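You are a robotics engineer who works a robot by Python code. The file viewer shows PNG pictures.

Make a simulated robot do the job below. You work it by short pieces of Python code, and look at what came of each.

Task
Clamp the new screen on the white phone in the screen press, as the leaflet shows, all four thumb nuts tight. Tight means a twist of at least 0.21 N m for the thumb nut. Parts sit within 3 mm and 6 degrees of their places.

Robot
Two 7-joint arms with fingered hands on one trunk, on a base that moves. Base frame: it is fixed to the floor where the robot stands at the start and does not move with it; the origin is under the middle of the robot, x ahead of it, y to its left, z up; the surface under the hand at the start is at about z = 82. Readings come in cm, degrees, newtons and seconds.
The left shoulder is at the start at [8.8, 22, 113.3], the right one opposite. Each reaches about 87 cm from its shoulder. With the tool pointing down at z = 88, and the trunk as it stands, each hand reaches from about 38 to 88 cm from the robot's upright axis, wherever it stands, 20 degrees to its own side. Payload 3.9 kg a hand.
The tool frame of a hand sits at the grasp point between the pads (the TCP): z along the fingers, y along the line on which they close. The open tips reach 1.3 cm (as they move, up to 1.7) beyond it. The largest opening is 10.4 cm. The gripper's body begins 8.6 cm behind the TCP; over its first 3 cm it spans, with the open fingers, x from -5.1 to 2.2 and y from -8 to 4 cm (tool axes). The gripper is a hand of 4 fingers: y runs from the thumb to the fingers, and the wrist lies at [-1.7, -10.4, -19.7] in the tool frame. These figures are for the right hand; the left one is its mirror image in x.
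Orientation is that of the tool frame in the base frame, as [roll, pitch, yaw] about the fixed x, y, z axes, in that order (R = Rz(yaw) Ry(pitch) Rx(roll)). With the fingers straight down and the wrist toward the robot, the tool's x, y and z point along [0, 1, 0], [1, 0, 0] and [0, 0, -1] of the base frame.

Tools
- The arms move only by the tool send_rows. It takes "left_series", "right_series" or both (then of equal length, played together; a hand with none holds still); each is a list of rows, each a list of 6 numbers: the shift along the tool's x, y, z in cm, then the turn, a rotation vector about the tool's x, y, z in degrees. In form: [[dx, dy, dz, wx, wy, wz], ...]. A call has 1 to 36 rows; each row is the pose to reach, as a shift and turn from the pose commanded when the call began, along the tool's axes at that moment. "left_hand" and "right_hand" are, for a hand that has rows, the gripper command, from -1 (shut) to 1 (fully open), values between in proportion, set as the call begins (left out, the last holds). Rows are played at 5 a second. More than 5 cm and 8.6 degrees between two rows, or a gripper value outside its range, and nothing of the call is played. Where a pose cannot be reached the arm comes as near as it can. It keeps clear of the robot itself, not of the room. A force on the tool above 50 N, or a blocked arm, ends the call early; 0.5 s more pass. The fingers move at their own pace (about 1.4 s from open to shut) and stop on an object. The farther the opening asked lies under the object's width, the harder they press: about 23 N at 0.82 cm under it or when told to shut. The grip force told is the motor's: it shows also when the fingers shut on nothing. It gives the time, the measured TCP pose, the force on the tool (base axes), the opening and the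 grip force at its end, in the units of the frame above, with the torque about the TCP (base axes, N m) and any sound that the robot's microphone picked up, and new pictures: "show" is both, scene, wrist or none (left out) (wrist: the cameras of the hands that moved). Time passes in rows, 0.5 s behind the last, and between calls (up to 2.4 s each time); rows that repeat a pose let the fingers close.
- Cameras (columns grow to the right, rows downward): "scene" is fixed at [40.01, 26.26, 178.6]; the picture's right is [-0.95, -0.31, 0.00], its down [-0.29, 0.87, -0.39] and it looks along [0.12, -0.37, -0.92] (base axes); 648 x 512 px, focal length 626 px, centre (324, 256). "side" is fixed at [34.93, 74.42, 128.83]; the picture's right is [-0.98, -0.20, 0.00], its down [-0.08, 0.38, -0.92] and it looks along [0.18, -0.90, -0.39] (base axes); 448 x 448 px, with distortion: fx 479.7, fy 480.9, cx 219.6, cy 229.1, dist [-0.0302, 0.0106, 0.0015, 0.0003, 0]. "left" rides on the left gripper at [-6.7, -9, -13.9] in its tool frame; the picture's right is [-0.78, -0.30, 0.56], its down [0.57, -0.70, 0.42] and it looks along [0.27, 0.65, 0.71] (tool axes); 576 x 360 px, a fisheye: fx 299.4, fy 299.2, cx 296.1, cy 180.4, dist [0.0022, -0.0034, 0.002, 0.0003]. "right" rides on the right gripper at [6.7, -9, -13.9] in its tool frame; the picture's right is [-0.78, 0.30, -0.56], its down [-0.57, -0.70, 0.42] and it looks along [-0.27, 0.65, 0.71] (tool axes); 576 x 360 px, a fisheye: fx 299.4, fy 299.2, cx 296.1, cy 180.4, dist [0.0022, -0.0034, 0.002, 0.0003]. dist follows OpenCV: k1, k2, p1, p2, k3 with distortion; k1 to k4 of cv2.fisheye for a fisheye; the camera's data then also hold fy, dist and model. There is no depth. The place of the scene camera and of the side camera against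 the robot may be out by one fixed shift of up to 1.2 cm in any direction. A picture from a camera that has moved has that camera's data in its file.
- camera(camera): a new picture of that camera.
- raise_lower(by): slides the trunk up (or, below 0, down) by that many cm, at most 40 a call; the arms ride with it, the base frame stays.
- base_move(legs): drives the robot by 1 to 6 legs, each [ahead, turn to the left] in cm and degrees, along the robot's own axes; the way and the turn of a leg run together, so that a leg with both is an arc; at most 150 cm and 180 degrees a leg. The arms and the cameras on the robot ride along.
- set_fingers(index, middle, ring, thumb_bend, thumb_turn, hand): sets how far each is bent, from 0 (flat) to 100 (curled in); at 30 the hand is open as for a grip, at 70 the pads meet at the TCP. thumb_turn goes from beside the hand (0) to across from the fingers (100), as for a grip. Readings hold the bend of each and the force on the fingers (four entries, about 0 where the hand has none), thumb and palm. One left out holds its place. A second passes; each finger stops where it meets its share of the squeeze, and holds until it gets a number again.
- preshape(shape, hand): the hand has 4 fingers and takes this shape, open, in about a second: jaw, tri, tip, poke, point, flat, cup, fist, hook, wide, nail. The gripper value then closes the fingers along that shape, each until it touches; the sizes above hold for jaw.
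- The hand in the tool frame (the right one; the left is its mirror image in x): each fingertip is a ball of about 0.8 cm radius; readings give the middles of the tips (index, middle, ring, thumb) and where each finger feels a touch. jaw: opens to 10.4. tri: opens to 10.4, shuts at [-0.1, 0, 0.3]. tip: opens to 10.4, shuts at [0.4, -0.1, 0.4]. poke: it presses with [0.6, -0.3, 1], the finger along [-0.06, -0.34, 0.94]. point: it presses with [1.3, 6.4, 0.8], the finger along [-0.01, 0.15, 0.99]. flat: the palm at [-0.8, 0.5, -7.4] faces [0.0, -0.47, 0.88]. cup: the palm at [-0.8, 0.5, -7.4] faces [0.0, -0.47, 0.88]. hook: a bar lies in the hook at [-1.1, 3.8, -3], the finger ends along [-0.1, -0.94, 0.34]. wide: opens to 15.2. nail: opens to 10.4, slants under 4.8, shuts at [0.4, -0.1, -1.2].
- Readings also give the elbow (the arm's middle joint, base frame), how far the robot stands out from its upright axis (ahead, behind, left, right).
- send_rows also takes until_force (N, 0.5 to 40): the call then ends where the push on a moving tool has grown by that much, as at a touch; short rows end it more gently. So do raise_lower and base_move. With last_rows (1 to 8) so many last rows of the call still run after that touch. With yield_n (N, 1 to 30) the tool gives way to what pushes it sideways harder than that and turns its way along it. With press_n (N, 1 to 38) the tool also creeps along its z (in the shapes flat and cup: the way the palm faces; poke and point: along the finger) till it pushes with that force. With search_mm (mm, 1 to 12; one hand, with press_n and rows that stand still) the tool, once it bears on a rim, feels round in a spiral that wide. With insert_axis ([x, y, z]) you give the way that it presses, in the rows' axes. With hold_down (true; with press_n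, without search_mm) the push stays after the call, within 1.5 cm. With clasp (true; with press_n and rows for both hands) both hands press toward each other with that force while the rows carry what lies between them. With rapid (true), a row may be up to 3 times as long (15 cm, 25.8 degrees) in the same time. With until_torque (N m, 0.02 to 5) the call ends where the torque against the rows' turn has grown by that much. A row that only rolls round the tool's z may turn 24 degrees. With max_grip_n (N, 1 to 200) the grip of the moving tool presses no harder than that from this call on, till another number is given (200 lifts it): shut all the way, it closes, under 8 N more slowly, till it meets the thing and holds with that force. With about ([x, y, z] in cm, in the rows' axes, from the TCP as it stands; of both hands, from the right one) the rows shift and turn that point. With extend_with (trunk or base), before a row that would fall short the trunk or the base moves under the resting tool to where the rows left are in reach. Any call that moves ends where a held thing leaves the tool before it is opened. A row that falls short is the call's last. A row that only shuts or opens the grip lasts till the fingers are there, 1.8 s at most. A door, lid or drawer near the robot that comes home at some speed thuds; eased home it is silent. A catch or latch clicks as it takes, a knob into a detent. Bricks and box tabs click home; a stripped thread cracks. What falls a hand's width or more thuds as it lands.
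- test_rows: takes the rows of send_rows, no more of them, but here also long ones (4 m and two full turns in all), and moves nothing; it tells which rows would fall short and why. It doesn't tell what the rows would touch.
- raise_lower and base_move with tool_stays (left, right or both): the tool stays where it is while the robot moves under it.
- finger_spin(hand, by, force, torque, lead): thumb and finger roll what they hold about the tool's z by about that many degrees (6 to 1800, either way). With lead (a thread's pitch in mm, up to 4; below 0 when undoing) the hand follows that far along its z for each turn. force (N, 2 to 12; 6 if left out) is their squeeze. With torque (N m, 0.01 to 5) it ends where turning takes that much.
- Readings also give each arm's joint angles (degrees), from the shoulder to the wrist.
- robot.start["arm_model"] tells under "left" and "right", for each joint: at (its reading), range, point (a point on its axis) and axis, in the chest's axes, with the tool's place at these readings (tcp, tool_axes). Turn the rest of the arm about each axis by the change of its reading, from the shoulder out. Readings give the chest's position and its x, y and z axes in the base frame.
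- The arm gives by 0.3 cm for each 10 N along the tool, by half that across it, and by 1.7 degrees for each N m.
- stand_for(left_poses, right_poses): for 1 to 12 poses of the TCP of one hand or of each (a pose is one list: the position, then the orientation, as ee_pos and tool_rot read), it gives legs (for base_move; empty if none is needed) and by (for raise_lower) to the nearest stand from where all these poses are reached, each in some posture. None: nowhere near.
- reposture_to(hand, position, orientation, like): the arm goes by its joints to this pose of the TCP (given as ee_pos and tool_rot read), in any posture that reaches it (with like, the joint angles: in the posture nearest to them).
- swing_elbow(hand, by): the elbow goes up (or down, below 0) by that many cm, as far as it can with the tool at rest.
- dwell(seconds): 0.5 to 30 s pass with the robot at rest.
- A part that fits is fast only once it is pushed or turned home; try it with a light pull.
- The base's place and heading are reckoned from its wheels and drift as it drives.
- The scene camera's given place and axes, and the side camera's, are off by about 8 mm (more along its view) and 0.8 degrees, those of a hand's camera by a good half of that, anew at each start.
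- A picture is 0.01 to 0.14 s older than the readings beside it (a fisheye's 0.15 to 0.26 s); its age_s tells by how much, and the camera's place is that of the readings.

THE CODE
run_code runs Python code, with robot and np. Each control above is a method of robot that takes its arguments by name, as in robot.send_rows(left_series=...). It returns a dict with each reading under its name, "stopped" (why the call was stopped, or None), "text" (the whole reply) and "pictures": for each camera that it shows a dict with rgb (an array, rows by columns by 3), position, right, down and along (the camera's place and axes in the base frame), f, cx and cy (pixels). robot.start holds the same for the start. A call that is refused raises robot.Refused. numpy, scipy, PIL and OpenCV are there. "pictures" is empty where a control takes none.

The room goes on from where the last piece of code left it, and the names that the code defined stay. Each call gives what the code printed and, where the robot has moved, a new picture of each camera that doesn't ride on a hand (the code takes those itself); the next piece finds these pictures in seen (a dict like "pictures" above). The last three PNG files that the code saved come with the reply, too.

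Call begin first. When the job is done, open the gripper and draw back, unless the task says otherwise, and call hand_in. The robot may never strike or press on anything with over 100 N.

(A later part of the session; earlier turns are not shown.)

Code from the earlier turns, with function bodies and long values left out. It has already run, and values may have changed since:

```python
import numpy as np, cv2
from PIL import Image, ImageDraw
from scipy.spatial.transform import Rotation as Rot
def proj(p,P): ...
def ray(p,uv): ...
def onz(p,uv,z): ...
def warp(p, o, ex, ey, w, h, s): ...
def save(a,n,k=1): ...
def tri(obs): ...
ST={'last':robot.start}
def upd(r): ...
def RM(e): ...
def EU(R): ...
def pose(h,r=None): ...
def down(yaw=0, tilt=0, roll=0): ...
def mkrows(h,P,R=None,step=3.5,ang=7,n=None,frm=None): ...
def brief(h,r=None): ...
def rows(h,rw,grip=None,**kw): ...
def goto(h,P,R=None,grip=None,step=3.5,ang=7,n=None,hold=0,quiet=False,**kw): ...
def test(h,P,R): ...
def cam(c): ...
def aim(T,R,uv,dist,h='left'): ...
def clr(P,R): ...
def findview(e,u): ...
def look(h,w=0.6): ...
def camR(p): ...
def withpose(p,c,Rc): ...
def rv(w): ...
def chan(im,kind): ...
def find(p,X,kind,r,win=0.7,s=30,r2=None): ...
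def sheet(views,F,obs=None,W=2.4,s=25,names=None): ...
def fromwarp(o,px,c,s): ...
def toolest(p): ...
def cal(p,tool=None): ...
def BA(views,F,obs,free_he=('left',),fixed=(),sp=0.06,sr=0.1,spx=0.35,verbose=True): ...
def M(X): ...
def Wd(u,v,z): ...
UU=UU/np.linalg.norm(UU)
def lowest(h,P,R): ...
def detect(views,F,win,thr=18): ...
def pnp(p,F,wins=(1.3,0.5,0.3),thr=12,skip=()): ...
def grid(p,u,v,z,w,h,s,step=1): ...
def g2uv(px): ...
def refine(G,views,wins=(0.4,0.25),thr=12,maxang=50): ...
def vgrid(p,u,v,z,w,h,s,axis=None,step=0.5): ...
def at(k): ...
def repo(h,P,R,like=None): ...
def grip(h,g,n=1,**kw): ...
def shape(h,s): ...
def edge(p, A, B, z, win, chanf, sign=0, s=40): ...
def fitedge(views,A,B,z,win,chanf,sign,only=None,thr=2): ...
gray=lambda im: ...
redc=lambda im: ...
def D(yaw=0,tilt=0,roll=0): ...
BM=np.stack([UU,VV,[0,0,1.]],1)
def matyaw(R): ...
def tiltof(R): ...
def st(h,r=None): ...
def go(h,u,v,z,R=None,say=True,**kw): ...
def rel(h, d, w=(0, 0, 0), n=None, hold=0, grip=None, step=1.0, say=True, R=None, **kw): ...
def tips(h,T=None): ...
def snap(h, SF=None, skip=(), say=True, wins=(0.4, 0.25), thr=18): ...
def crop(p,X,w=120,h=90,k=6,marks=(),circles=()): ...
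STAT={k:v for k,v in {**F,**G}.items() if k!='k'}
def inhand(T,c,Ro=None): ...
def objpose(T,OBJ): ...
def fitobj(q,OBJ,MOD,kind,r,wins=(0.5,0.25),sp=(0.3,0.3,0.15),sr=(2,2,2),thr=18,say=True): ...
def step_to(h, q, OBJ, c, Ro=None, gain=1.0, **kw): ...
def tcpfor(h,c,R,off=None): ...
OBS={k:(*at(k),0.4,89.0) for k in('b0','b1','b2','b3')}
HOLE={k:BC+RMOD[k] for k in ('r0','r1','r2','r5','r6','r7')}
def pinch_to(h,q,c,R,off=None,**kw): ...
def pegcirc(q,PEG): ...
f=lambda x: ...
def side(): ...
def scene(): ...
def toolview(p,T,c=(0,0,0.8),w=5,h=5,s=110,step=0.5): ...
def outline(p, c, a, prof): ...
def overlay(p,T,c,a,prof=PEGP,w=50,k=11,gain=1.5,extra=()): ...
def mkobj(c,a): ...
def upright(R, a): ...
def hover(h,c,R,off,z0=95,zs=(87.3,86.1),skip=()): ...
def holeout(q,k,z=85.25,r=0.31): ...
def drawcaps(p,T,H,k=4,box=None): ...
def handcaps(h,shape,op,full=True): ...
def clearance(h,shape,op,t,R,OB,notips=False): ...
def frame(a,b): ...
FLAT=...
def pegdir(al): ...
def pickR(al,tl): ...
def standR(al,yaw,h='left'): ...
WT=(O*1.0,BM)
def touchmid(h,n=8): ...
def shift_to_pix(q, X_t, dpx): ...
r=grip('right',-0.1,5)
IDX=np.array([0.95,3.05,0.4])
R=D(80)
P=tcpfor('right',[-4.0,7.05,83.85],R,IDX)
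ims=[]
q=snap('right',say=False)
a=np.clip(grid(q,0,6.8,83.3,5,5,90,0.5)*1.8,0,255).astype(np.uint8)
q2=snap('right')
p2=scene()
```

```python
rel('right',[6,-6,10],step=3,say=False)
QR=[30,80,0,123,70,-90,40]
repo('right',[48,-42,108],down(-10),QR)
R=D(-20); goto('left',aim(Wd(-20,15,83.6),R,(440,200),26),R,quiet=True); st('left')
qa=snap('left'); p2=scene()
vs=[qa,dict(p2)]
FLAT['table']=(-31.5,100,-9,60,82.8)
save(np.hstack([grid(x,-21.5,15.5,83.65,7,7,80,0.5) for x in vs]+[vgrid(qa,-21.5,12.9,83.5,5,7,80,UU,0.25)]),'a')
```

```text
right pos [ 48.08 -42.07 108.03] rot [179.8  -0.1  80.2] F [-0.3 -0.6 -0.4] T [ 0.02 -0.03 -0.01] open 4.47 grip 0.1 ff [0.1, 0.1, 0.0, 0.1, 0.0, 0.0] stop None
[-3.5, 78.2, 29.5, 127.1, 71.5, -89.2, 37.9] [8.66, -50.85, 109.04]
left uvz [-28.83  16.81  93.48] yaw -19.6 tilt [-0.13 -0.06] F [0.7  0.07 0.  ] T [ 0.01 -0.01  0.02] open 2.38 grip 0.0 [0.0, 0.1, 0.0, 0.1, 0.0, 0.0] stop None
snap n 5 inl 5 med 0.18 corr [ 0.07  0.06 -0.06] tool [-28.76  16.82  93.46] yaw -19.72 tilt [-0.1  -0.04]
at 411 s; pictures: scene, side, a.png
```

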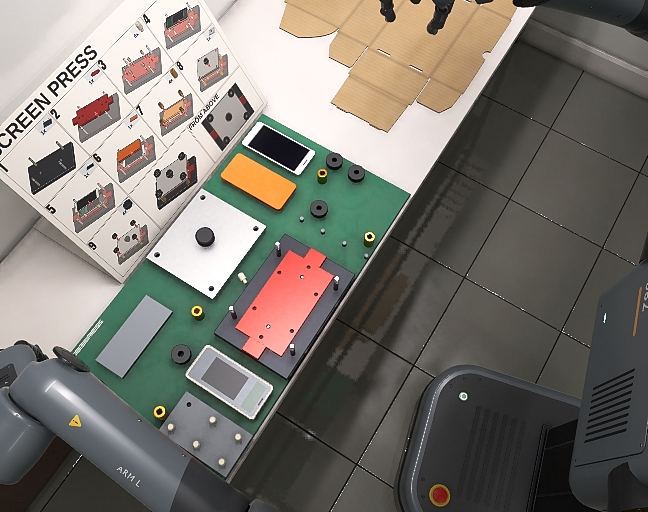

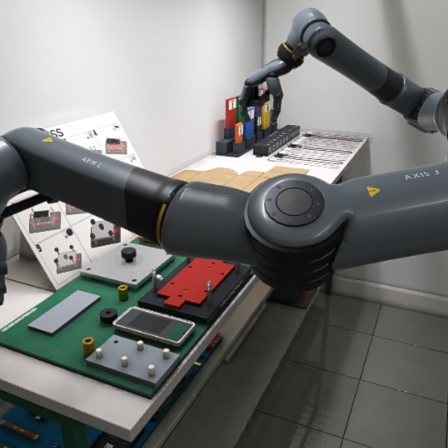

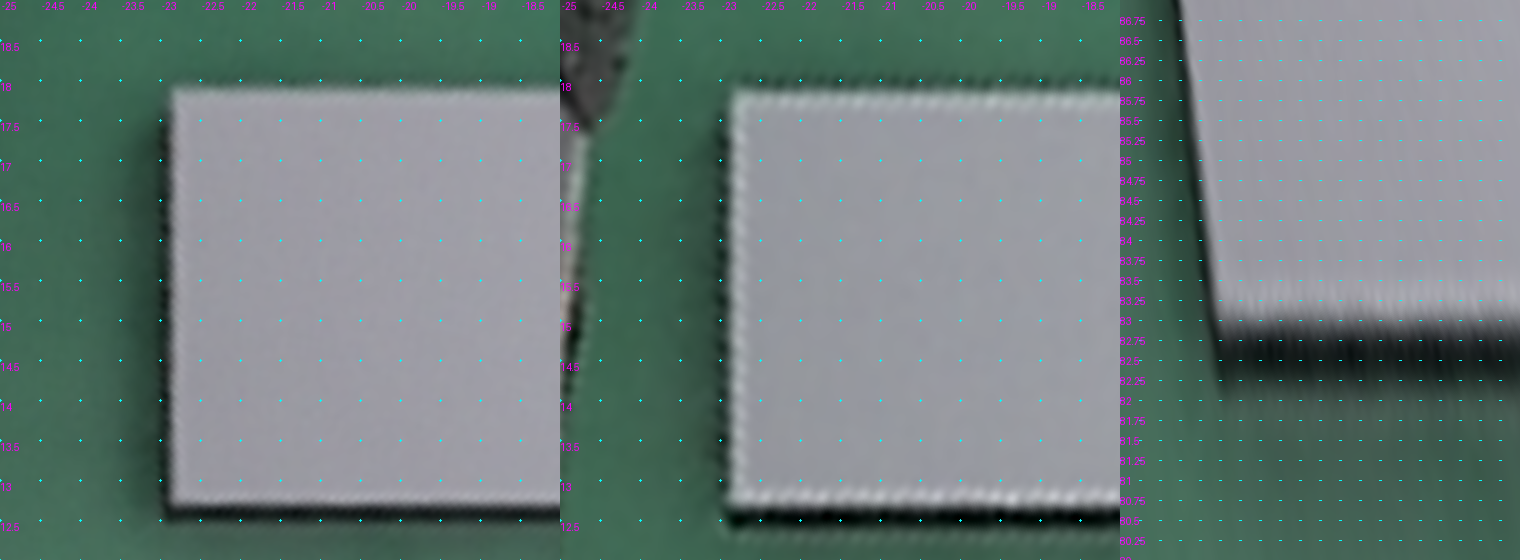

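```python
LP=np.array([0.10,6.88,83.3]); la=np.array([-0.39,-0.92,0]); ln=np.array([0.92,-0.39,0])
R=pickR(90,2); off=np.array([-0.42,-0.08,0.35]); print(matyaw(R))
P=tcpfor('left',[LP[0],LP[1],83.75],R,off); print(clearance('left','tip',1.9,P,R,{**OBS,**FLAT,'top':(-5.6,9.4,8.33,21.5,84.45),'table':(-31,100,-9,60,80)}),test('left',P,R).split('\n')[0])
goto('left',tcpfor('left',[-10,5,97],D(-50),off),D(-50),grip=-0.64,quiet=True)
q=hover('left',LP,R,off,z0=95,zs=(86.5,85.0)); st('left'); print(ST['last']['left_fingertips'],tips('left',q['T']),ST['last']['left_joint angles'])
sh=LP+la*0.64
save(np.hstack([overlay(q,WT,sh,la,gain=1.3,w=75,k=8),np.array(Image.fromarray(q['rgb']).resize((960,600)))]),'a')
```

```text
-92.45001522279549
(0.09, 'top', [0.0, -2.1, -0.3]) every row is in reach
snap n 10 inl 8 med 0.43 corr [ 0.08 -0.09 -0.04] tool [ 0.25  7.3  86.95] yaw -92.22 tilt [ 0.25 -0.14]
snap n 10 inl 6 med 0.31 corr [ 0.05  0.04 -0.05] tool [ 0.19  7.25 85.31] yaw -92.17 tilt [ 0.23 -0.13]
point at [ 0.1   6.83 84.96] err [-0.   -0.05]
left uvz [ 0.12  7.25 85.36] yaw -92.1 tilt [ 0.09 -0.2 ] F [-0.43  0.27 -0.2 ] T [-0.01 -0.    0.05] open 1.86 grip 0.1 [0.0, 0.1, 0.0, 0.0, 0.1, 0.1] stop None
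[[-0.88, 1.66, 0.53], [1.14, -0.38, -4.53], [2.97, -0.61, -5.47], [0.01, -1.8, 0.29]] [[ 1.82  6.3  84.79]
 [-0.16  8.41 89.83]
 [-0.33 10.25 90.77]
 [-1.6   7.32 85.01]] [68.3, 14.8, -44.6, 52.1, 89.9, -81.1, -66.0]
at 421 s; pictures: scene, side, a.png
```

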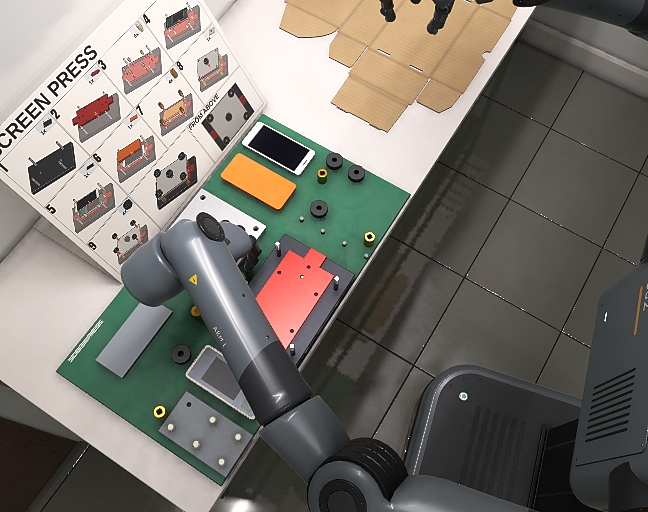

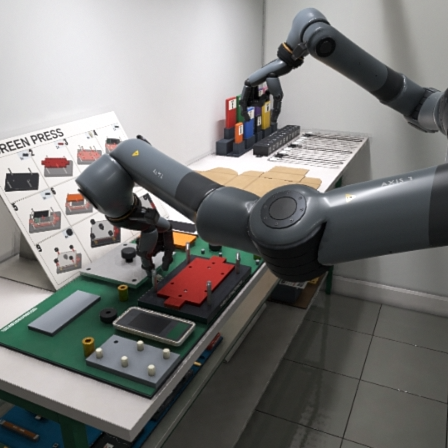

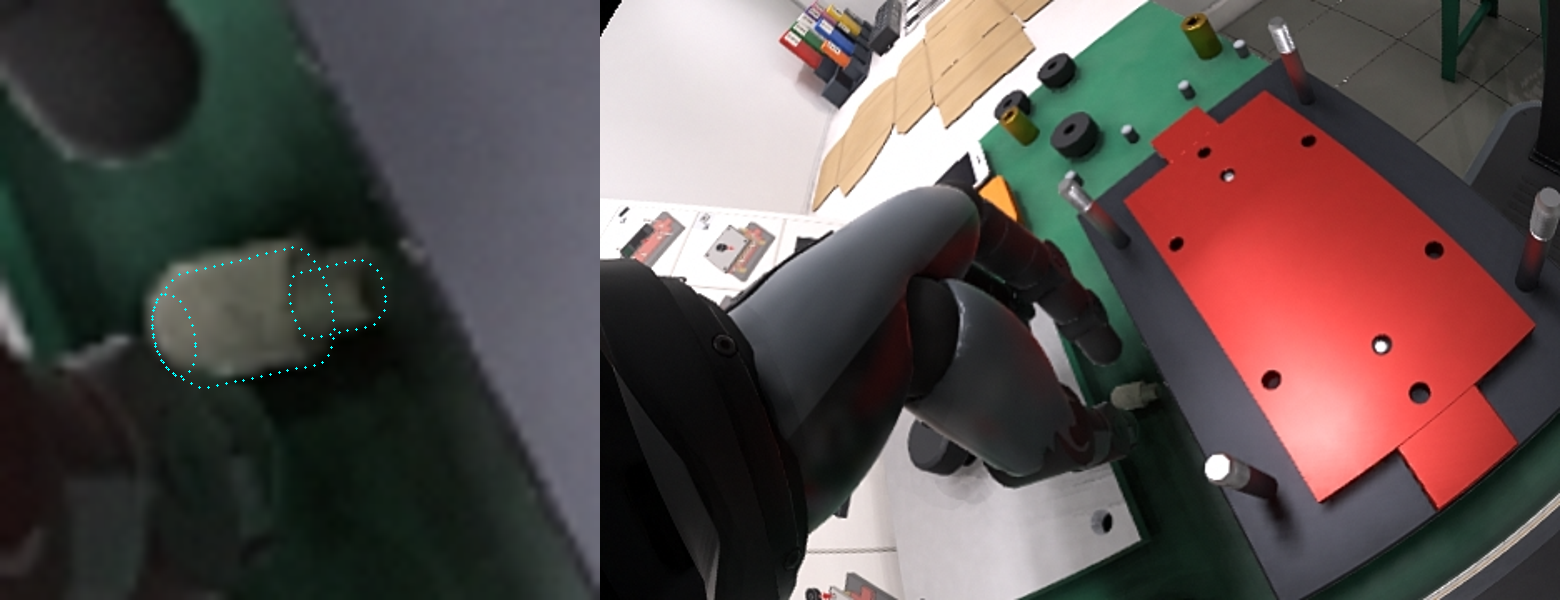

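```python
pinch_to('left',q,[0.17,6.84,84.1],R,off,step=0.2,until_force=3)
r=rel('left',[0,0,-0.5],step=0.05,until_force=2.0); print(r.get('left_touch'))
r=grip('left',-1,6,max_grip_n=3); st('left'); print(r['left_fingertips'],r.get('left_touch'))
qg=snap('left'); t,Rt=qg['T']; sh=np.array([0.19,6.92,83.3])+la*0.64; pc=Rt.T@(Wd(*sh)-t); pa=Rt.T@BM@la
r=rel('left',[0,0,1.0],step=0.25); print(r['left_fingertips'],r.get('left_touch'))
q=cal(cam('left'))
save(np.hstack([overlay(qg,WT,sh,la,gain=2,w=60,k=9),overlay(q,q['T'],pc,pa,gain=2,w=60,k=9)]),'a'); print(pc,pa)
```

```text
left uvz [ 0.26  7.33 83.99] yaw -92.4 tilt [0.31 0.29] F [ 0.44 -0.1   0.5 ] T [-0.    0.05  0.01] open 1.87 grip 0.1 [0.1, 0.0, 0.0, 0.0, 0.7, 0.1] stop stopped in row 10 (left hand): the force on the tool changed by as much as was asked; the commanded pose now lies on the row's line, as far along as the tool got
[None, None, None, [-0.43, -2.25, 1.34]]
left uvz [ 0.26  7.32 84.01] yaw -92.4 tilt [0.31 0.29] F [-0.44 -0.15  1.49] T [ 0.01 -0.04  0.02] open 0.17 grip 3.0 [3.2, 0.0, 0.0, 0.1, 3.4, 0.0] stop None
[[-0.7, 0.81, 0.41], [1.15, -0.43, -5.07], [3.12, -0.53, -5.91], [-0.01, -1.1, 0.25]] [[-0.59, 0.3, 0.65], None, None, [-0.17, -0.55, 0.7]]
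snap n 9 inl 5 med 0.60 corr [ 0.05 -0.09 -0.01] tool [ 0.29  7.33 84.13] yaw -92.53 tilt [0.37 0.31]
left uvz [ 0.27  7.48 85.23] yaw -92.4 tilt [0.31 0.29] F [-0.91  1.22 -0.3 ] T [ 0.   -0.01 -0.03] open 0.17 grip 3.2 [2.7, 0.0, 0.0, 0.0, 2.8, 0.0] stop None
[[-0.7, 0.81, 0.41], [1.15, -0.43, -5.07], [3.12, -0.53, -5.91], [-0.01, -1.1, 0.25]] [[-0.49, 0.26, 0.68], None, None, [-0.17, -0.4, 0.54]]
[-1.02 -0.31  0.82] [-0.94 -0.35 -0.01]
at 429 s; pictures: scene, side, a.png
```

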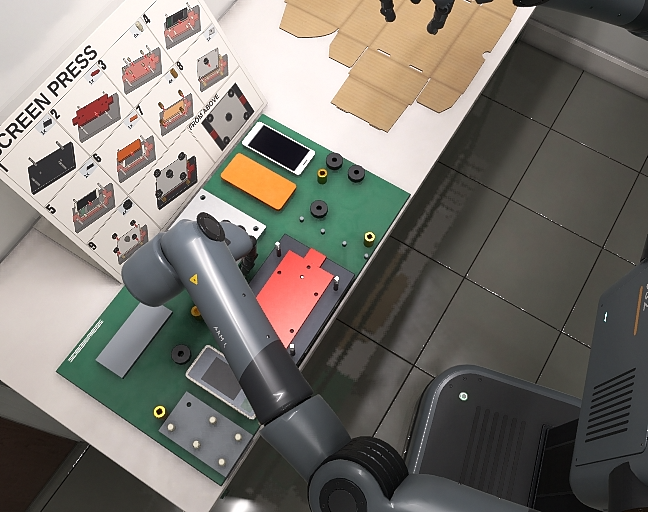

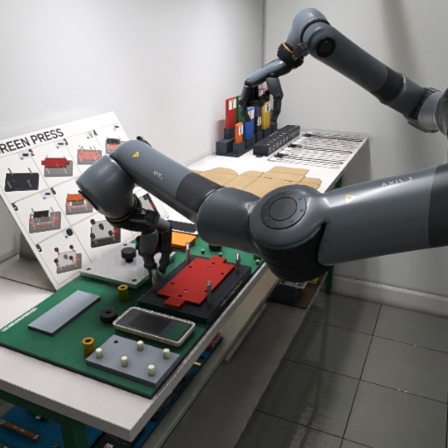

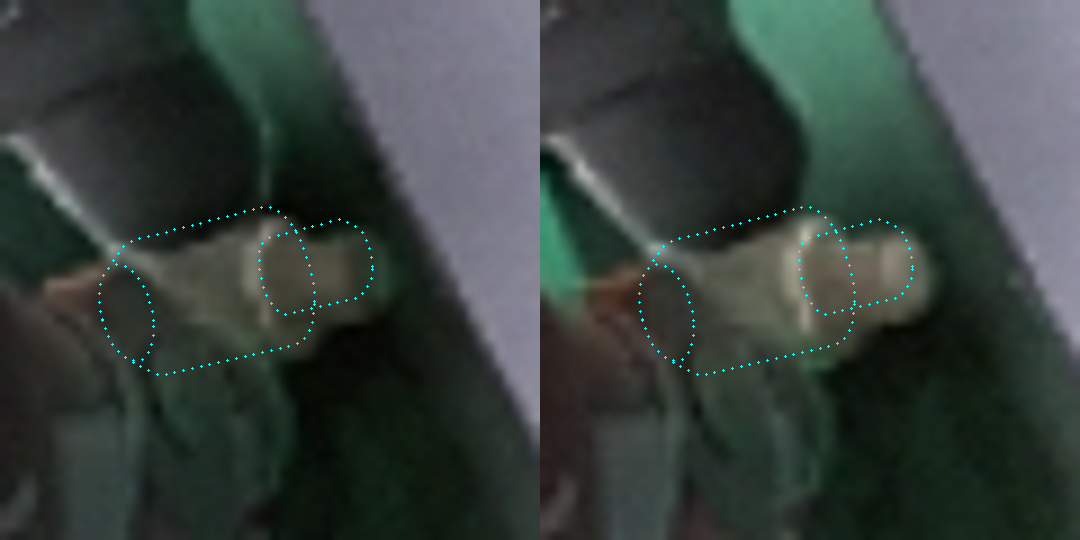

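```python
bc=np.array([-0.47,-0.2,0.9]); la=np.array([0.707,-0.707,0]); ln=np.array([0.707,0.707,0]); R2=pickR(90,2)
LP=np.array([-22.42,17.45,84.15])
p0,R0=pose('left')
def path(h,way,step=4,ang=8):
    p0,R0=pose(h); out=[]; a=(p0,R0)
    for P,R in way:
        n=int(max(1,np.ceil(np.linalg.norm(P-a[0])/step),np.ceil(np.degrees(Rot.from_matrix(a[1].T@R).magnitude())/ang)))
        w=Rot.from_matrix(a[1].T@R).as_rotvec()
        for i in range(1,n+1):
            Pi=a[0]+(P-a[0])*i/n; Ri=a[1]@Rot.from_rotvec(w*i/n).as_matrix()
            out.append([float(x) for x in np.r_[R0.T@(Pi-p0),Rot.from_matrix(R0.T@Ri).as_rotvec(degrees=True)]])
        a=(P,R)
    return out
rw=path('left',[(p0+[0,0,1.2],R0),(p0+[0,0,2.3],R0),(tcpfor('left',[LP[0],LP[1],86.3],R2,bc),R2),(tcpfor('left',[LP[0],LP[1],85.3],R2,bc),R2),(tcpfor('left',[LP[0],LP[1],84.6],R2,bc),R2)])
r=rows('left',rw); st('left'); print(r.get('left_touch'))
q=cal(cam('left')); t,Rt=q['T']; print(M(t+Rt@bc))
cor=Wd(-22.87,17.9,83.65)
save(np.clip(crop(q,cor,70,70,9,marks=[cor,t+Rt@bc,Wd(*LP)])*1.3,0,255).astype(np.uint8),'a')
```

```text
left uvz [-22.82  17.84  85.33] yaw -24.6 tilt [0.22 0.23] F [-0.34 -0.29  0.  ] T [ 0.01 -0.04 -0.01] open 0.17 grip 3.3 [2.8, 0.1, 0.0, 0.0, 2.7, 0.1] stop None
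[[-0.44, 0.26, 0.64], None, None, [-0.22, -0.51, 0.58]]
[-22.5   17.38  84.46]
at 432 s; pictures: scene, side, a.png
```

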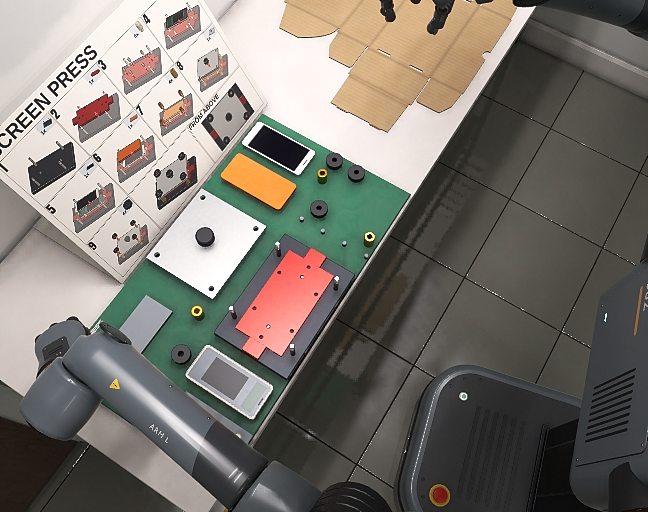

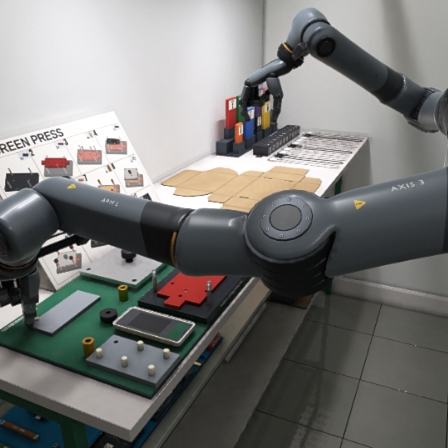

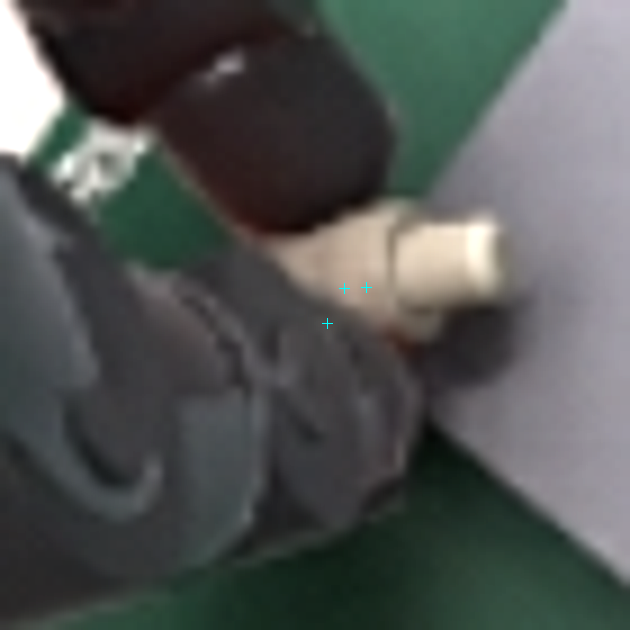

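```python
r=rel('left',[0.06,-0.02,-0.45],step=0.05,until_force=1.8); print(r.get('left_touch'))
r=grip('left',-0.8,4); r=grip('left',-0.62,4); st('left')
q=snap('left'); sh=LP+la*0.64
a=overlay(q,WT,sh,la,gain=1.2,w=70,k=8)
rel('left',[0,0,4],step=0.5,say=False)
qa=snap('left')
save(np.hstack([a,grid(qa,-22.4,17.4,84.15,4,4,140,0.5)]),'a')
```

```text
left uvz [-22.74  17.71  84.98] yaw -24.6 tilt [0.22 0.23] F [-0.08 -0.53 -0.7 ] T [ 0.01 -0.01  0.  ] open 0.17 grip 3.2 [3.0, 0.1, 0.0, 0.1, 2.9, 0.0] stop None
[[-0.49, 0.36, 0.77], None, None, [-0.21, -0.47, 0.54]]
left uvz [-22.73  17.73  84.95] yaw -24.6 tilt [0.22 0.23] F [ 0.1   0.06 -0.25] T [ 0.   -0.02  0.01] open 1.83 grip 0.0 [0.0, 0.0, 0.0, 0.0, 0.1, 0.0] stop None
snap n 3 inl 3 med 0.18 corr [ 0.03 -0.02  0.01] tool [-22.72  17.77  84.94] yaw -24.67 tilt [0.2  0.18]
snap n 4 inl 4 med 0.21 corr [0.02 0.   0.03] tool [-22.69  17.83  88.91] yaw -24.72 tilt [0.21 0.21]
at 440 s; pictures: scene, side, a.png
```

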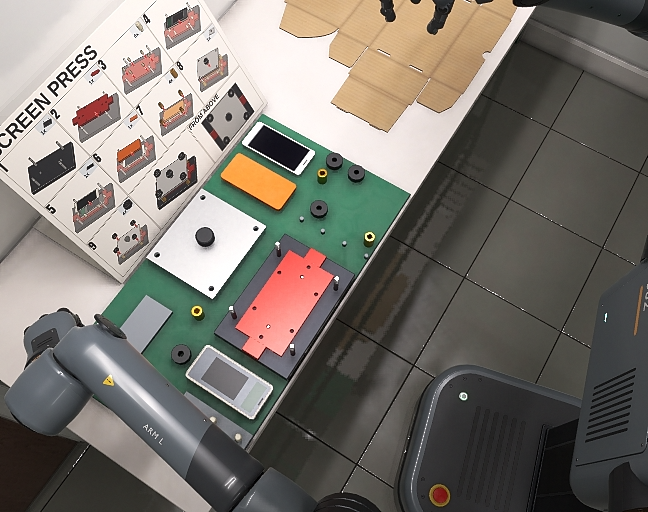

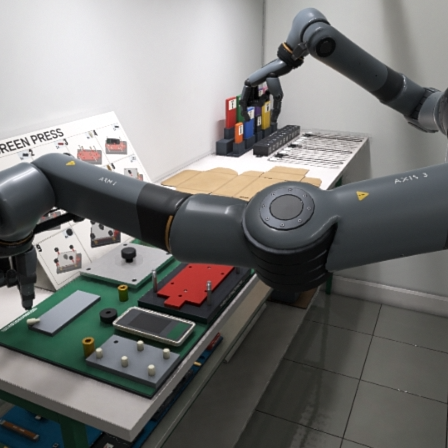

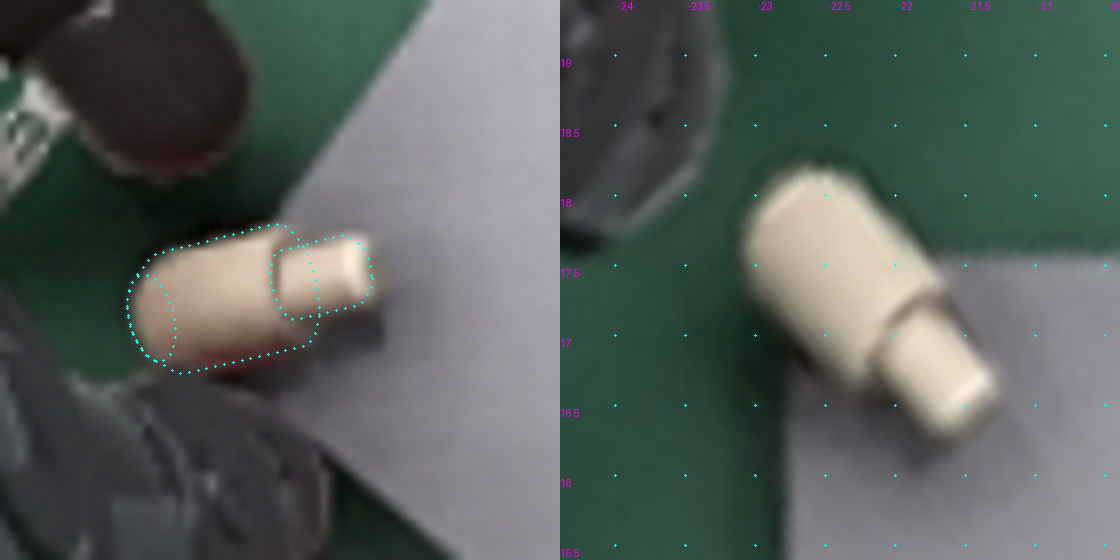

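```python
LPR=np.array([-22.38,17.43,84.13])
rel('left',[0,0,8],step=2,say=False)
go('left',-4,-1.75,97,D(0),grip=1,say=False)
def pokeshape(h):
    grip(h,1,6); shape(h,'poke')
    for i in range(2): r=upd(robot.dwell(seconds=1.0)); print(r[h+'_fingertips'],r[h+'_bend'])
    return r
r=pokeshape('left')
```

```text
[[-0.61, -0.85, -0.04], [1.15, -0.39, -4.62], [2.99, -0.64, -5.4], [-1.74, -0.24, -3.51]] [74.0, 93.0, 95.0, 100.0, 86.0]
[[-0.69, -0.97, -0.14], [1.15, -0.39, -4.62], [2.99, -0.64, -5.4], [-1.74, -0.24, -3.51]] [74.0, 93.0, 95.0, 100.0, 86.0]
at 449 s; pictures: scene, side
```

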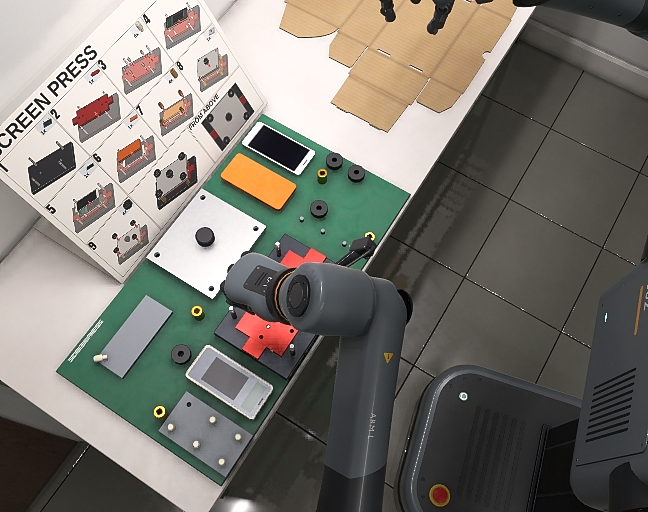

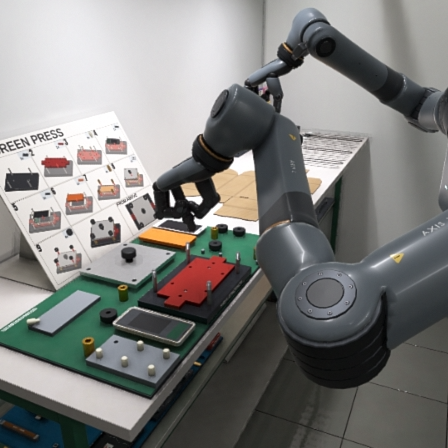

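```python
shape('left','jaw'); grip('left',1,3); shape('left','point')
for i in range(2): r=upd(robot.dwell(seconds=1.0)); print(r['left_fingertips'],r['left_bend'])
PT=np.array(r['left_fingertips'][0])
pl=look('left'); p=side()
save(np.hstack([toolview(p,toolest(pl),c=(0,2,-3),w=18,h=12,s=45,step=1),np.array(Image.fromarray(pl['rgb']).resize((864,540)))]),'a')
```

```text
[[-1.16, 5.88, 0.23], [1.16, -0.76, -5.59], [3.01, -0.98, -6.12], [-1.79, 2.99, -2.64]] [29.0, 100.0, 100.0, 99.0, 88.0]
[[-1.16, 5.88, 0.23], [1.16, -0.76, -5.59], [3.01, -0.98, -6.12], [-1.79, 2.99, -2.64]] [29.0, 100.0, 100.0, 99.0, 88.0]
right in tool [-0.51 -0.86  0.  ] view in tool [-0.8   0.48  0.36]
at 455 s; pictures: scene, side, a.png
```

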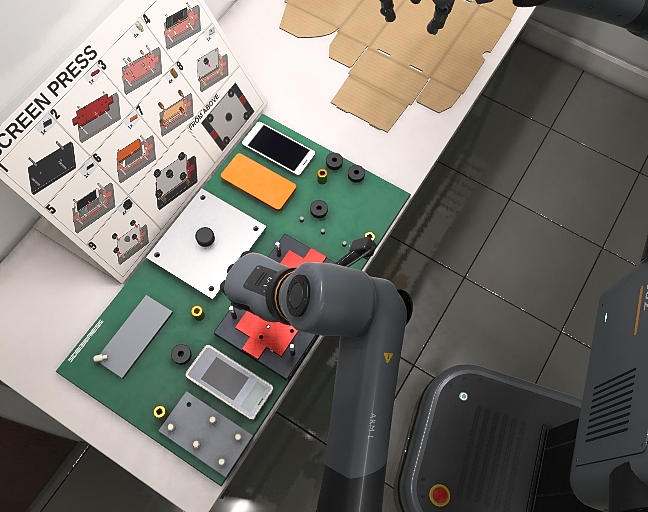

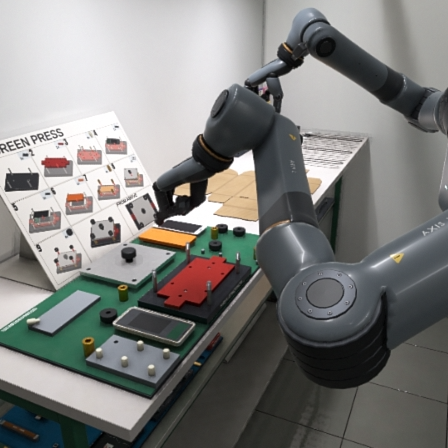

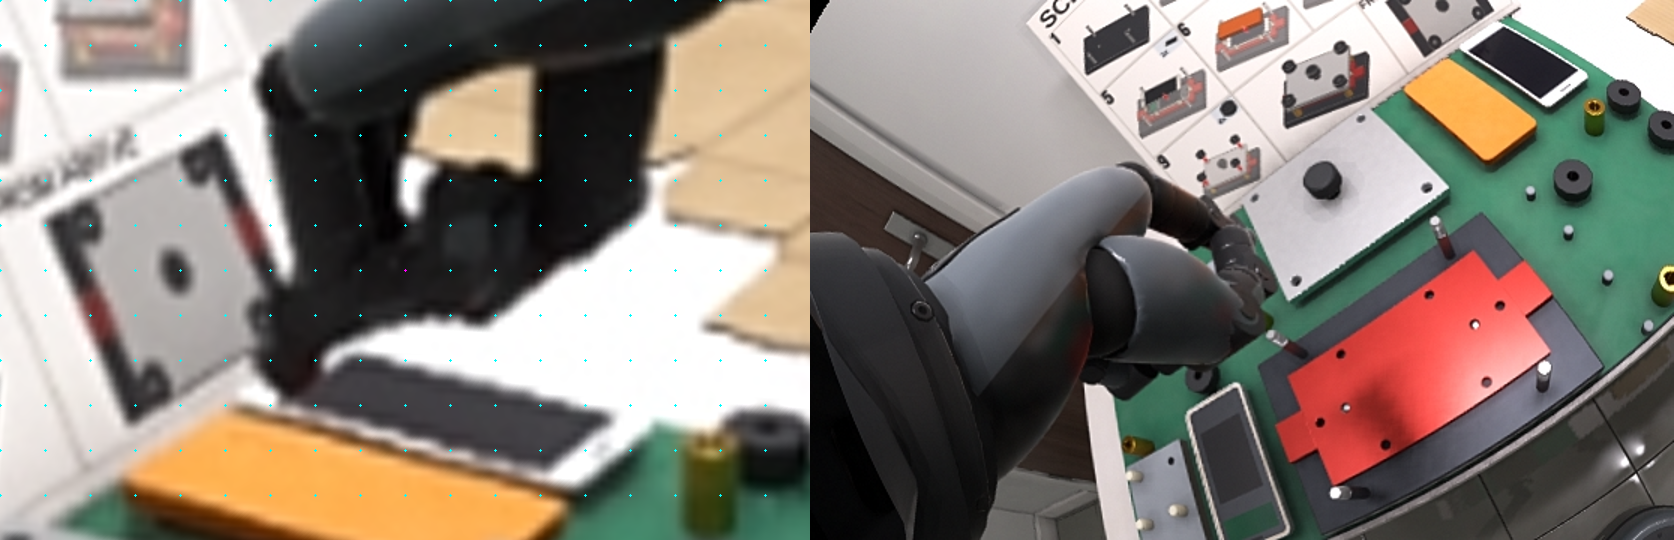

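```python
shape('left','jaw'); grip('left',1,3); shape('left','tip'); r=grip('left',0.2,8); print(r['left_fingertips'],r['left_opening'])
TH=np.array([-0.03,-3.96,0.32])
ALLO={**OBS}
for c,yaw in (((-4.0,-1.75),-90),((4.0,-1.75),0)):
    for y in (yaw-30,yaw-15,yaw,yaw+15,yaw+30):
        R=D(y,-4); P=tcpfor('left',[*c,86.05],R,TH); print(c,y,clearance('left','tip',6.3,P,R,ALLO))
```

```text
[[-0.98, 3.72, 0.39], [1.07, -0.28, -4.61], [2.95, -0.7, -5.41], [-0.02, -4.01, 0.34]] 6.43
(-4.0, -1.75) -120 (2.07, 'b3', [-1.1, 4.7, -2.3])
(-4.0, -1.75) -105 (1.85, 'b3', [-1.1, 4.7, -2.3])
(-4.0, -1.75) -90 (3.08, 'b1', [3.2, 2.7, -2.9])
(-4.0, -1.75) -75 (3.24, 'b1', [-1.1, 4.7, -2.3])
(-4.0, -1.75) -60 (1.79, 'b1', [-1.1, 4.7, -2.3])
(4.0, -1.75) -30 (-0.86, 'b1', [1.1, 2.1, -2.3])
(4.0, -1.75) -15 (0.52, 'b1', [1.1, 2.1, -2.3])
(4.0, -1.75) 0 (1.5, 'b1', [-1.0, 3.9, 0.4])
(4.0, -1.75) 15 (2.87, 'b1', [-1.0, 3.9, 0.4])
(4.0, -1.75) 30 (3.15, 'b0', [3.2, 2.7, -2.9])
at 460 s; pictures: scene, side
```

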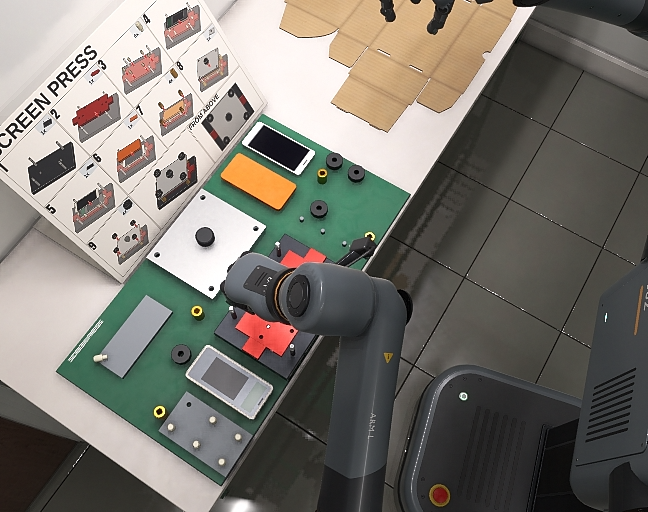

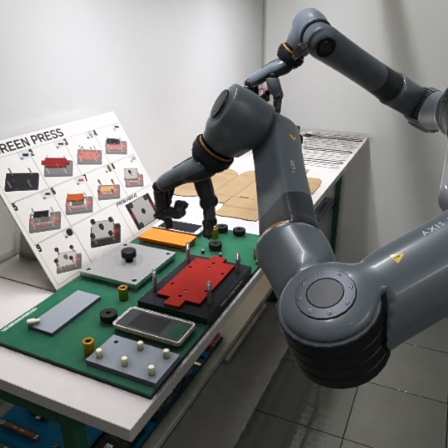

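```python
def presslog(h,dz=0.1,fmax=20,n=16,lat=5):
    out=[]
    for i in range(n):
        r=rel(h,[0,0,-dz],n=1,hold=3,say=False); t,Rt=pose(h); f=BM.T@np.array(r[h+'_mean force'])
        tc=r.get(h+'_touch',[None]*4)
        print('%.2f'%(dz*(i+1)),M(t),'F',f,'Ftool',(Rt.T@BM@f)[:2],'th',r[h+'_fingertips'][3],tc[3],tc[0] or '')
        out.append(f)
        if f[2]>fmax or np.hypot(*f[:2])>lat or r['stopped']: break
    return out
R=D(20,-4)
q=hover('left',np.array([4.0,-1.75]),R,TH,z0=92,zs=(87,86.4))
r=rel('left',[0,0,-0.6],step=0.05,until_force=2.2); print(r.get('left_touch'))
presslog('left')
rel('left',[0,0,1.5],step=0.3)
```

```text
snap n 9 inl 7 med 0.14 corr [-0.01 -0.02 -0.04] tool [ 2.62  1.93 87.47] yaw 20.04 tilt [-1.39  4.19]
snap n 9 inl 7 med 0.18 corr [-0.04  0.03 -0.01] tool [ 2.59  1.93 86.96] yaw 19.49 tilt [-1.12  3.76]
point at [ 3.93 -1.76 86.37] err [-0.07 -0.01]
left uvz [ 2.71  2.01 86.77] yaw 19.5 tilt [-1.02  3.77] F [-0.02  0.1   0.5 ] T [-0.02 -0.   -0.03] open 6.4 grip 0.1 [0.0, 0.0, 0.1, 0.1, 0.5, 0.0] stop stopped in row 7 (left hand): the force on the tool changed by as much as was asked; the commanded pose now lies on the row's line, as far along as the tool got
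[None, None, None, [-0.43, -4.49, 1.26]]
0.10 [ 2.6   2.02 86.7 ] F [-0.18  0.05  1.41] Ftool [0.14 0.2 ] th [0.01, -4.07, 0.2] [-0.47, -4.4, 1.29] 
0.20 [ 2.63  1.97 86.75] F [0.72 0.08 3.35] Ftool [-0.72  0.06] th [0.0, -3.85, 0.35] [-0.32, -4.36, 1.21] 
0.30 [ 2.61  1.98 86.68] F [0.24 0.58 3.29] Ftool [-0.44  0.69] th [-0.07, -4.03, 0.24] [-0.39, -4.4, 1.12] 
0.40 [ 2.62  1.86 86.68] F [0.19 0.01 6.38] Ftool [-0.23  0.34] th [0.03, -3.78, 0.28] [-0.23, -4.31, 1.23] 
0.50 [ 2.56  1.89 86.63] F [ 0.29 -0.24  7.24] Ftool [-0.25  0.15] th [-0.04, -3.9, 0.27] [-0.44, -4.33, 1.23] 
0.60 [ 2.62  1.9  86.65] F [0.34 0.6  8.72] Ftool [-0.59  1.  ] th [-0.03, -3.92, 0.29] [-0.26, -4.27, 1.28] 
0.70 [ 2.61  2.07 86.63] F [-0.23 -0.27 10.5 ] Ftool [0.22 0.46] th [-0.03, -3.92, 0.29] [-0.4, -4.32, 1.28] 
0.80 [ 2.73  1.95 86.69] F [ 0.02  0.5  11.57] Ftool [-0.31  1.17] th [0.04, -3.82, 0.32] [-0.29, -4.33, 1.21] 
0.90 [ 2.73  2.   86.67] F [-0.12  0.68 13.72] Ftool [-0.26  1.49] th [0.02, -3.86, 0.32] [-0.32, -4.31, 1.21] 
1.00 [ 2.72  1.97 86.65] F [-0.03  0.54 15.3 ] Ftool [-0.34  1.4 ] th [0.06, -3.91, 0.21] [-0.24, -4.38, 1.23] 
1.10 [ 2.58  1.77 86.61] F [-0.63 -0.23 15.54] Ftool [0.51 0.89] th [-0.05, -3.8, 0.17] [-0.27, -4.31, 1.29] 
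1.20 [ 2.59  1.74 86.62] F [-1.4   0.06 18.85] Ftool [1.07 1.58] th [-0.05, -3.8, 0.17] [-0.34, -4.22, 1.16] 
1.30 [ 2.59  1.79 86.61] F [-1.19 -0.99 18.67] Ftool [1.26 0.48] th [-0.09, -3.93, 0.2] [-0.33, -4.27, 1.17] 
1.40 [ 2.58  1.79 86.6 ] F [-1.15 -0.14 21.54] Ftool [0.9  1.38] th [-0.09, -3.93, 0.2] [-0.36, -4.37, 1.2] 
left uvz [ 2.67  1.8  86.86] yaw 19.9 tilt [-1.16  3.51] F [0.19 0.05 0.1 ] T [ 0.   -0.01  0.01] open 6.39 grip 0.1 [0.0, 0.0, 0.0, 0.1, 0.0, 0.0] stop None
at 483 s; pictures: scene, side
```

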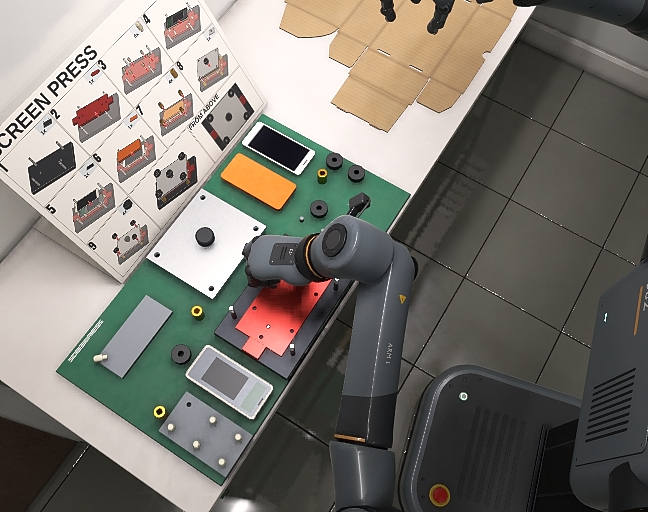

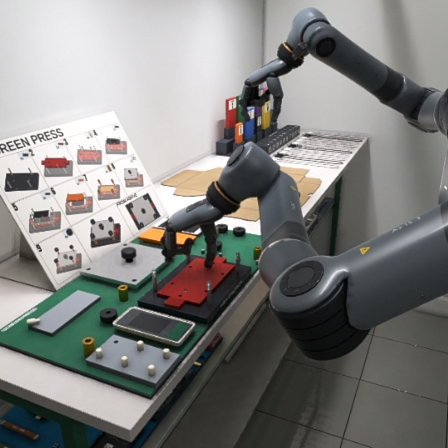

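```python
TP=np.array([-0.33,-4.37,1.25])
PEGP=[[(-1.28,0.38),(-1.08,0.5),(0,0.5)],[(0,0.28),(0.58,0.28),(0.66,0.22)],[(-1.28,0.38)]]
def pickpeg(k,yaw,yoff=0.13,gn=6):
    R=D(yaw); off=np.array([-0.41,yoff,0.35]); c=np.r_[at(k),84.8]
    print('clear',clearance('left','tip',2.2,tcpfor('left',c,R,off),R,{a:b for a,b in OBS.items() if a!=k}))
    t=M(pose('left')[0]); rel('left',[0,0,max(0,94-t[2])],step=2,say=False)
    goto('left',tcpfor('left',[c[0],c[1],94],R,off),R,grip=-0.58,quiet=True)
    q=hover('left',c,R,off,z0=90,zs=(86.8,85.25),skip=(k,))
    pinch_to('left',q,[c[0],c[1],84.6],R,off,step=0.05,until_force=2.0)
    rel('left',[0,0,0.03],n=1,say=False)
    q0=snap('left',skip=(k,)); t,Rt=q0['T']; print('peg in tool',Rt.T@(Wd(*c)-t))
    r=grip('left',-1,9,max_grip_n=gn); st('left'); print(r['left_fingertips'][0],r['left_fingertips'][3],r.get('left_touch'))
    qg=snap('left',skip=(k,)); t,Rt=qg['T']; pc=Rt.T@(Wd(c[0],c[1],83.85)-t); pa=Rt.T@np.array([0,0,-1.])
    rel('left',[0,0,0.9],step=0.15,say=False); r=rel('left',[0,0,2.5],step=0.5); print(r['left_fingertips'][0],r['left_fingertips'][3],r.get('left_touch'))
    STAT.pop(k,None); OBS.pop(k,None)
    q=snap('left'); print(pc,pa)
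    return pc,pa,[overlay(q0,WT,[c[0],c[1],83.85],[0,0,-1],gain=1.3,w=44,k=11),overlay(qg,qg['T'],pc,pa,gain=1.3,w=44,k=11),overlay(q,q['T'],pc,pa,gain=1.3,w=44,k=11)],q
pc,pa,ims,q=pickpeg('p3',-20)
save(np.hstack(ims),'a')
```

```text
clear (1.2, 'phone', [-0.9, 2.0, 0.2])
snap n 6 inl 5 med 0.29 corr [ 0.03 -0.01  0.02] tool [-21.11  -2.69  87.29] yaw -20.34 tilt [ 0.01 -0.02]
snap n 5 inl 4 med 0.31 corr [ 0.   -0.11  0.03] tool [-21.05  -2.71  85.6 ] yaw -19.92 tilt [0.06 0.  ]
point at [-20.62  -2.73  85.25] err [ 0.06 -0.02]
left uvz [-21.12  -2.65  85.02] yaw -19.7 tilt [0.13 0.06] F [-0.37 -1.02  0.5 ] T [-0.02  0.01  0.01] open 2.06 grip 2.3 [0.0, 0.0, 0.0, 0.1, 0.6, 0.0] stop stopped in row 12 (left hand): the force on the tool changed by as much as was asked; the commanded pose now lies on the row's line, as far along as the tool got
snap n 5 inl 5 med 0.32 corr [-0.   -0.07  0.07] tool [-21.13  -2.71  85.19] yaw -19.88 tilt [ 0.06 -0.05]
peg in tool [-0.42  0.15  0.39]
left uvz [-21.15  -2.68  85.19] yaw -19.7 tilt [0.03 0.09] F [0.25 0.19 1.7 ] T [ 0.02 -0.01  0.02] open 0.23 grip 6.2 [8.4, 0.0, 0.0, 0.0, 5.9, 0.1] stop None
[-0.8, 0.9, 0.57] [-0.02, -1.1, 0.32] [[-0.71, 0.56, 0.64], None, None, [-0.13, -0.47, 0.28]]
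snap n 5 inl 5 med 0.25 corr [ 0.04 -0.06  0.03] tool [-21.08  -2.73  85.24] yaw -19.86 tilt [0.08 0.03]
left uvz [-21.21  -2.73  88.53] yaw -19.7 tilt [0.03 0.09] F [0.2  0.46 0.  ] T [-0.03 -0.03 -0.02] open 0.2 grip 6.2 [6.0, 0.1, 0.0, 0.0, 6.0, 0.0] stop None
[-0.8, 0.9, 0.57] [-0.02, -1.1, 0.32] [[-0.48, 0.46, 0.53], None, None, [-0.23, -0.5, 0.29]]
snap n 8 inl 7 med 0.21 corr [ 0.12 -0.03  0.05] tool [-21.1   -2.75  88.59] yaw -19.87 tilt [ 0.06 -0.06]
[-0.37  0.16  1.39] [ 0. -0.  1.]
at 502 s; pictures: scene, side, a.png
```

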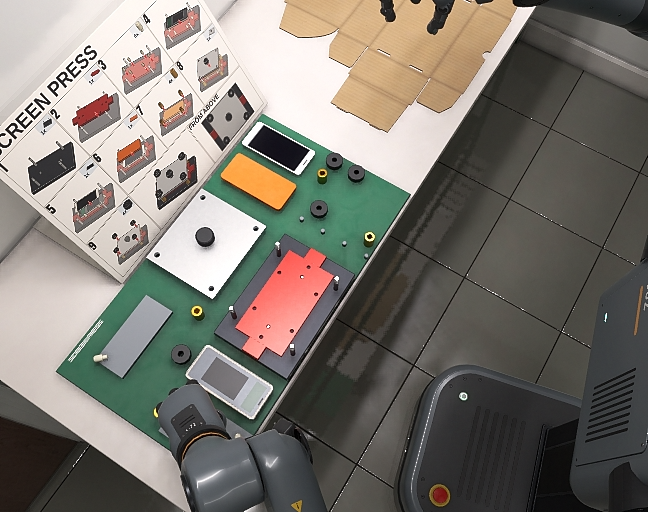

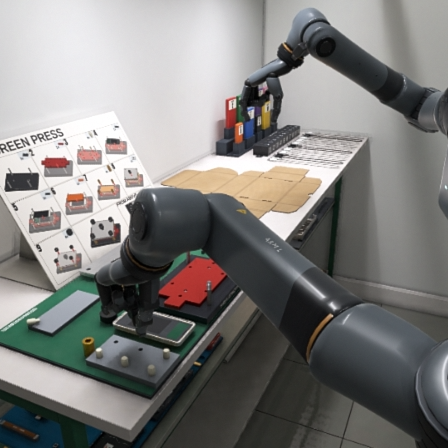

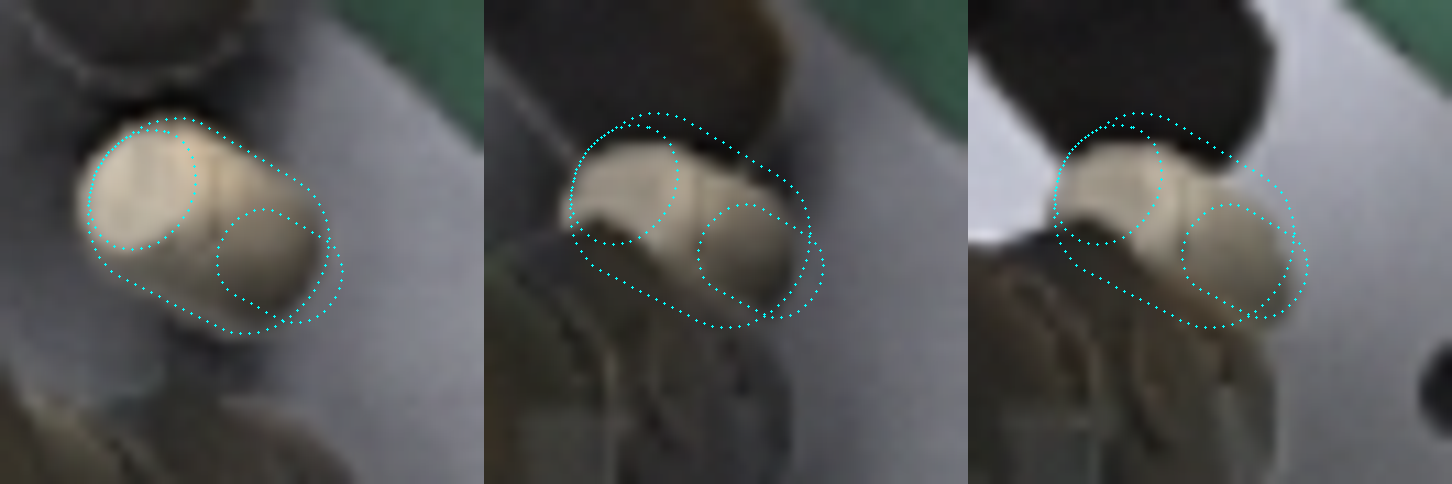

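```python
def shiftz(q,X_t,dpx,nrm=(0,0,1)):
    t,R=q['T']; d=R.T@ray(q,proj(q,t+R@X_t)+np.array(dpx)); o=R.T@(q['position']-t); n=np.array(nrm,float)
    return o+d*((X_t-o)@n)/(d@n)
def refit(q,pc,pa,dtop,dtip,k=11,L=(1.28,0.66)):
    top=shiftz(q,pc-pa*L[0],np.array(dtop)/k,pa); tip=shiftz(q,pc+pa*L[1],np.array(dtip)/k,pa)
    a=(tip-top)/np.linalg.norm(tip-top); c=tip-a*L[1]; print('refit',c,a); return c,a
pc[2]-=0.05; pc[:2]+=[-0.02,-0.03]
pc,pa=refit(q,pc,pa,(3,13),(-4,6))
rel('left',[0,0,5],step=2,say=False)
R=upright(D(15),pa); k='r1'
print(clearance('left','tip',1.8,tcpfor('left',[*HOLE[k],85.5],R,pc),R,OBS))
q=hover('left',HOLE[k],R,pc,z0=93,zs=(87.3,86.1),skip=(k,))
save(overlay(q,q['T'],pc,pa,w=44,gain=1.4,extra=holeout(q,k)),'a',1.3)
```

```text
refit [-0.36  0.08  1.34] [0.02 0.03 1.  ]
(1.45, 'b1', [-0.9, 1.6, 0.4])
snap n 10 inl 8 med 0.17 corr [0.02 0.01 0.06] tool [ 3.21  1.58 88.56] yaw 14.98 tilt [ 1.26 -1.67]
snap n 10 inl 8 med 0.21 corr [ 0.01 -0.01 -0.  ] tool [ 3.11  1.49 87.44] yaw 14.99 tilt [ 1.28 -1.69]
point at [ 3.47  1.62 86.11] err [-0.04 -0.05]
at 510 s; pictures: scene, side, a.png
```

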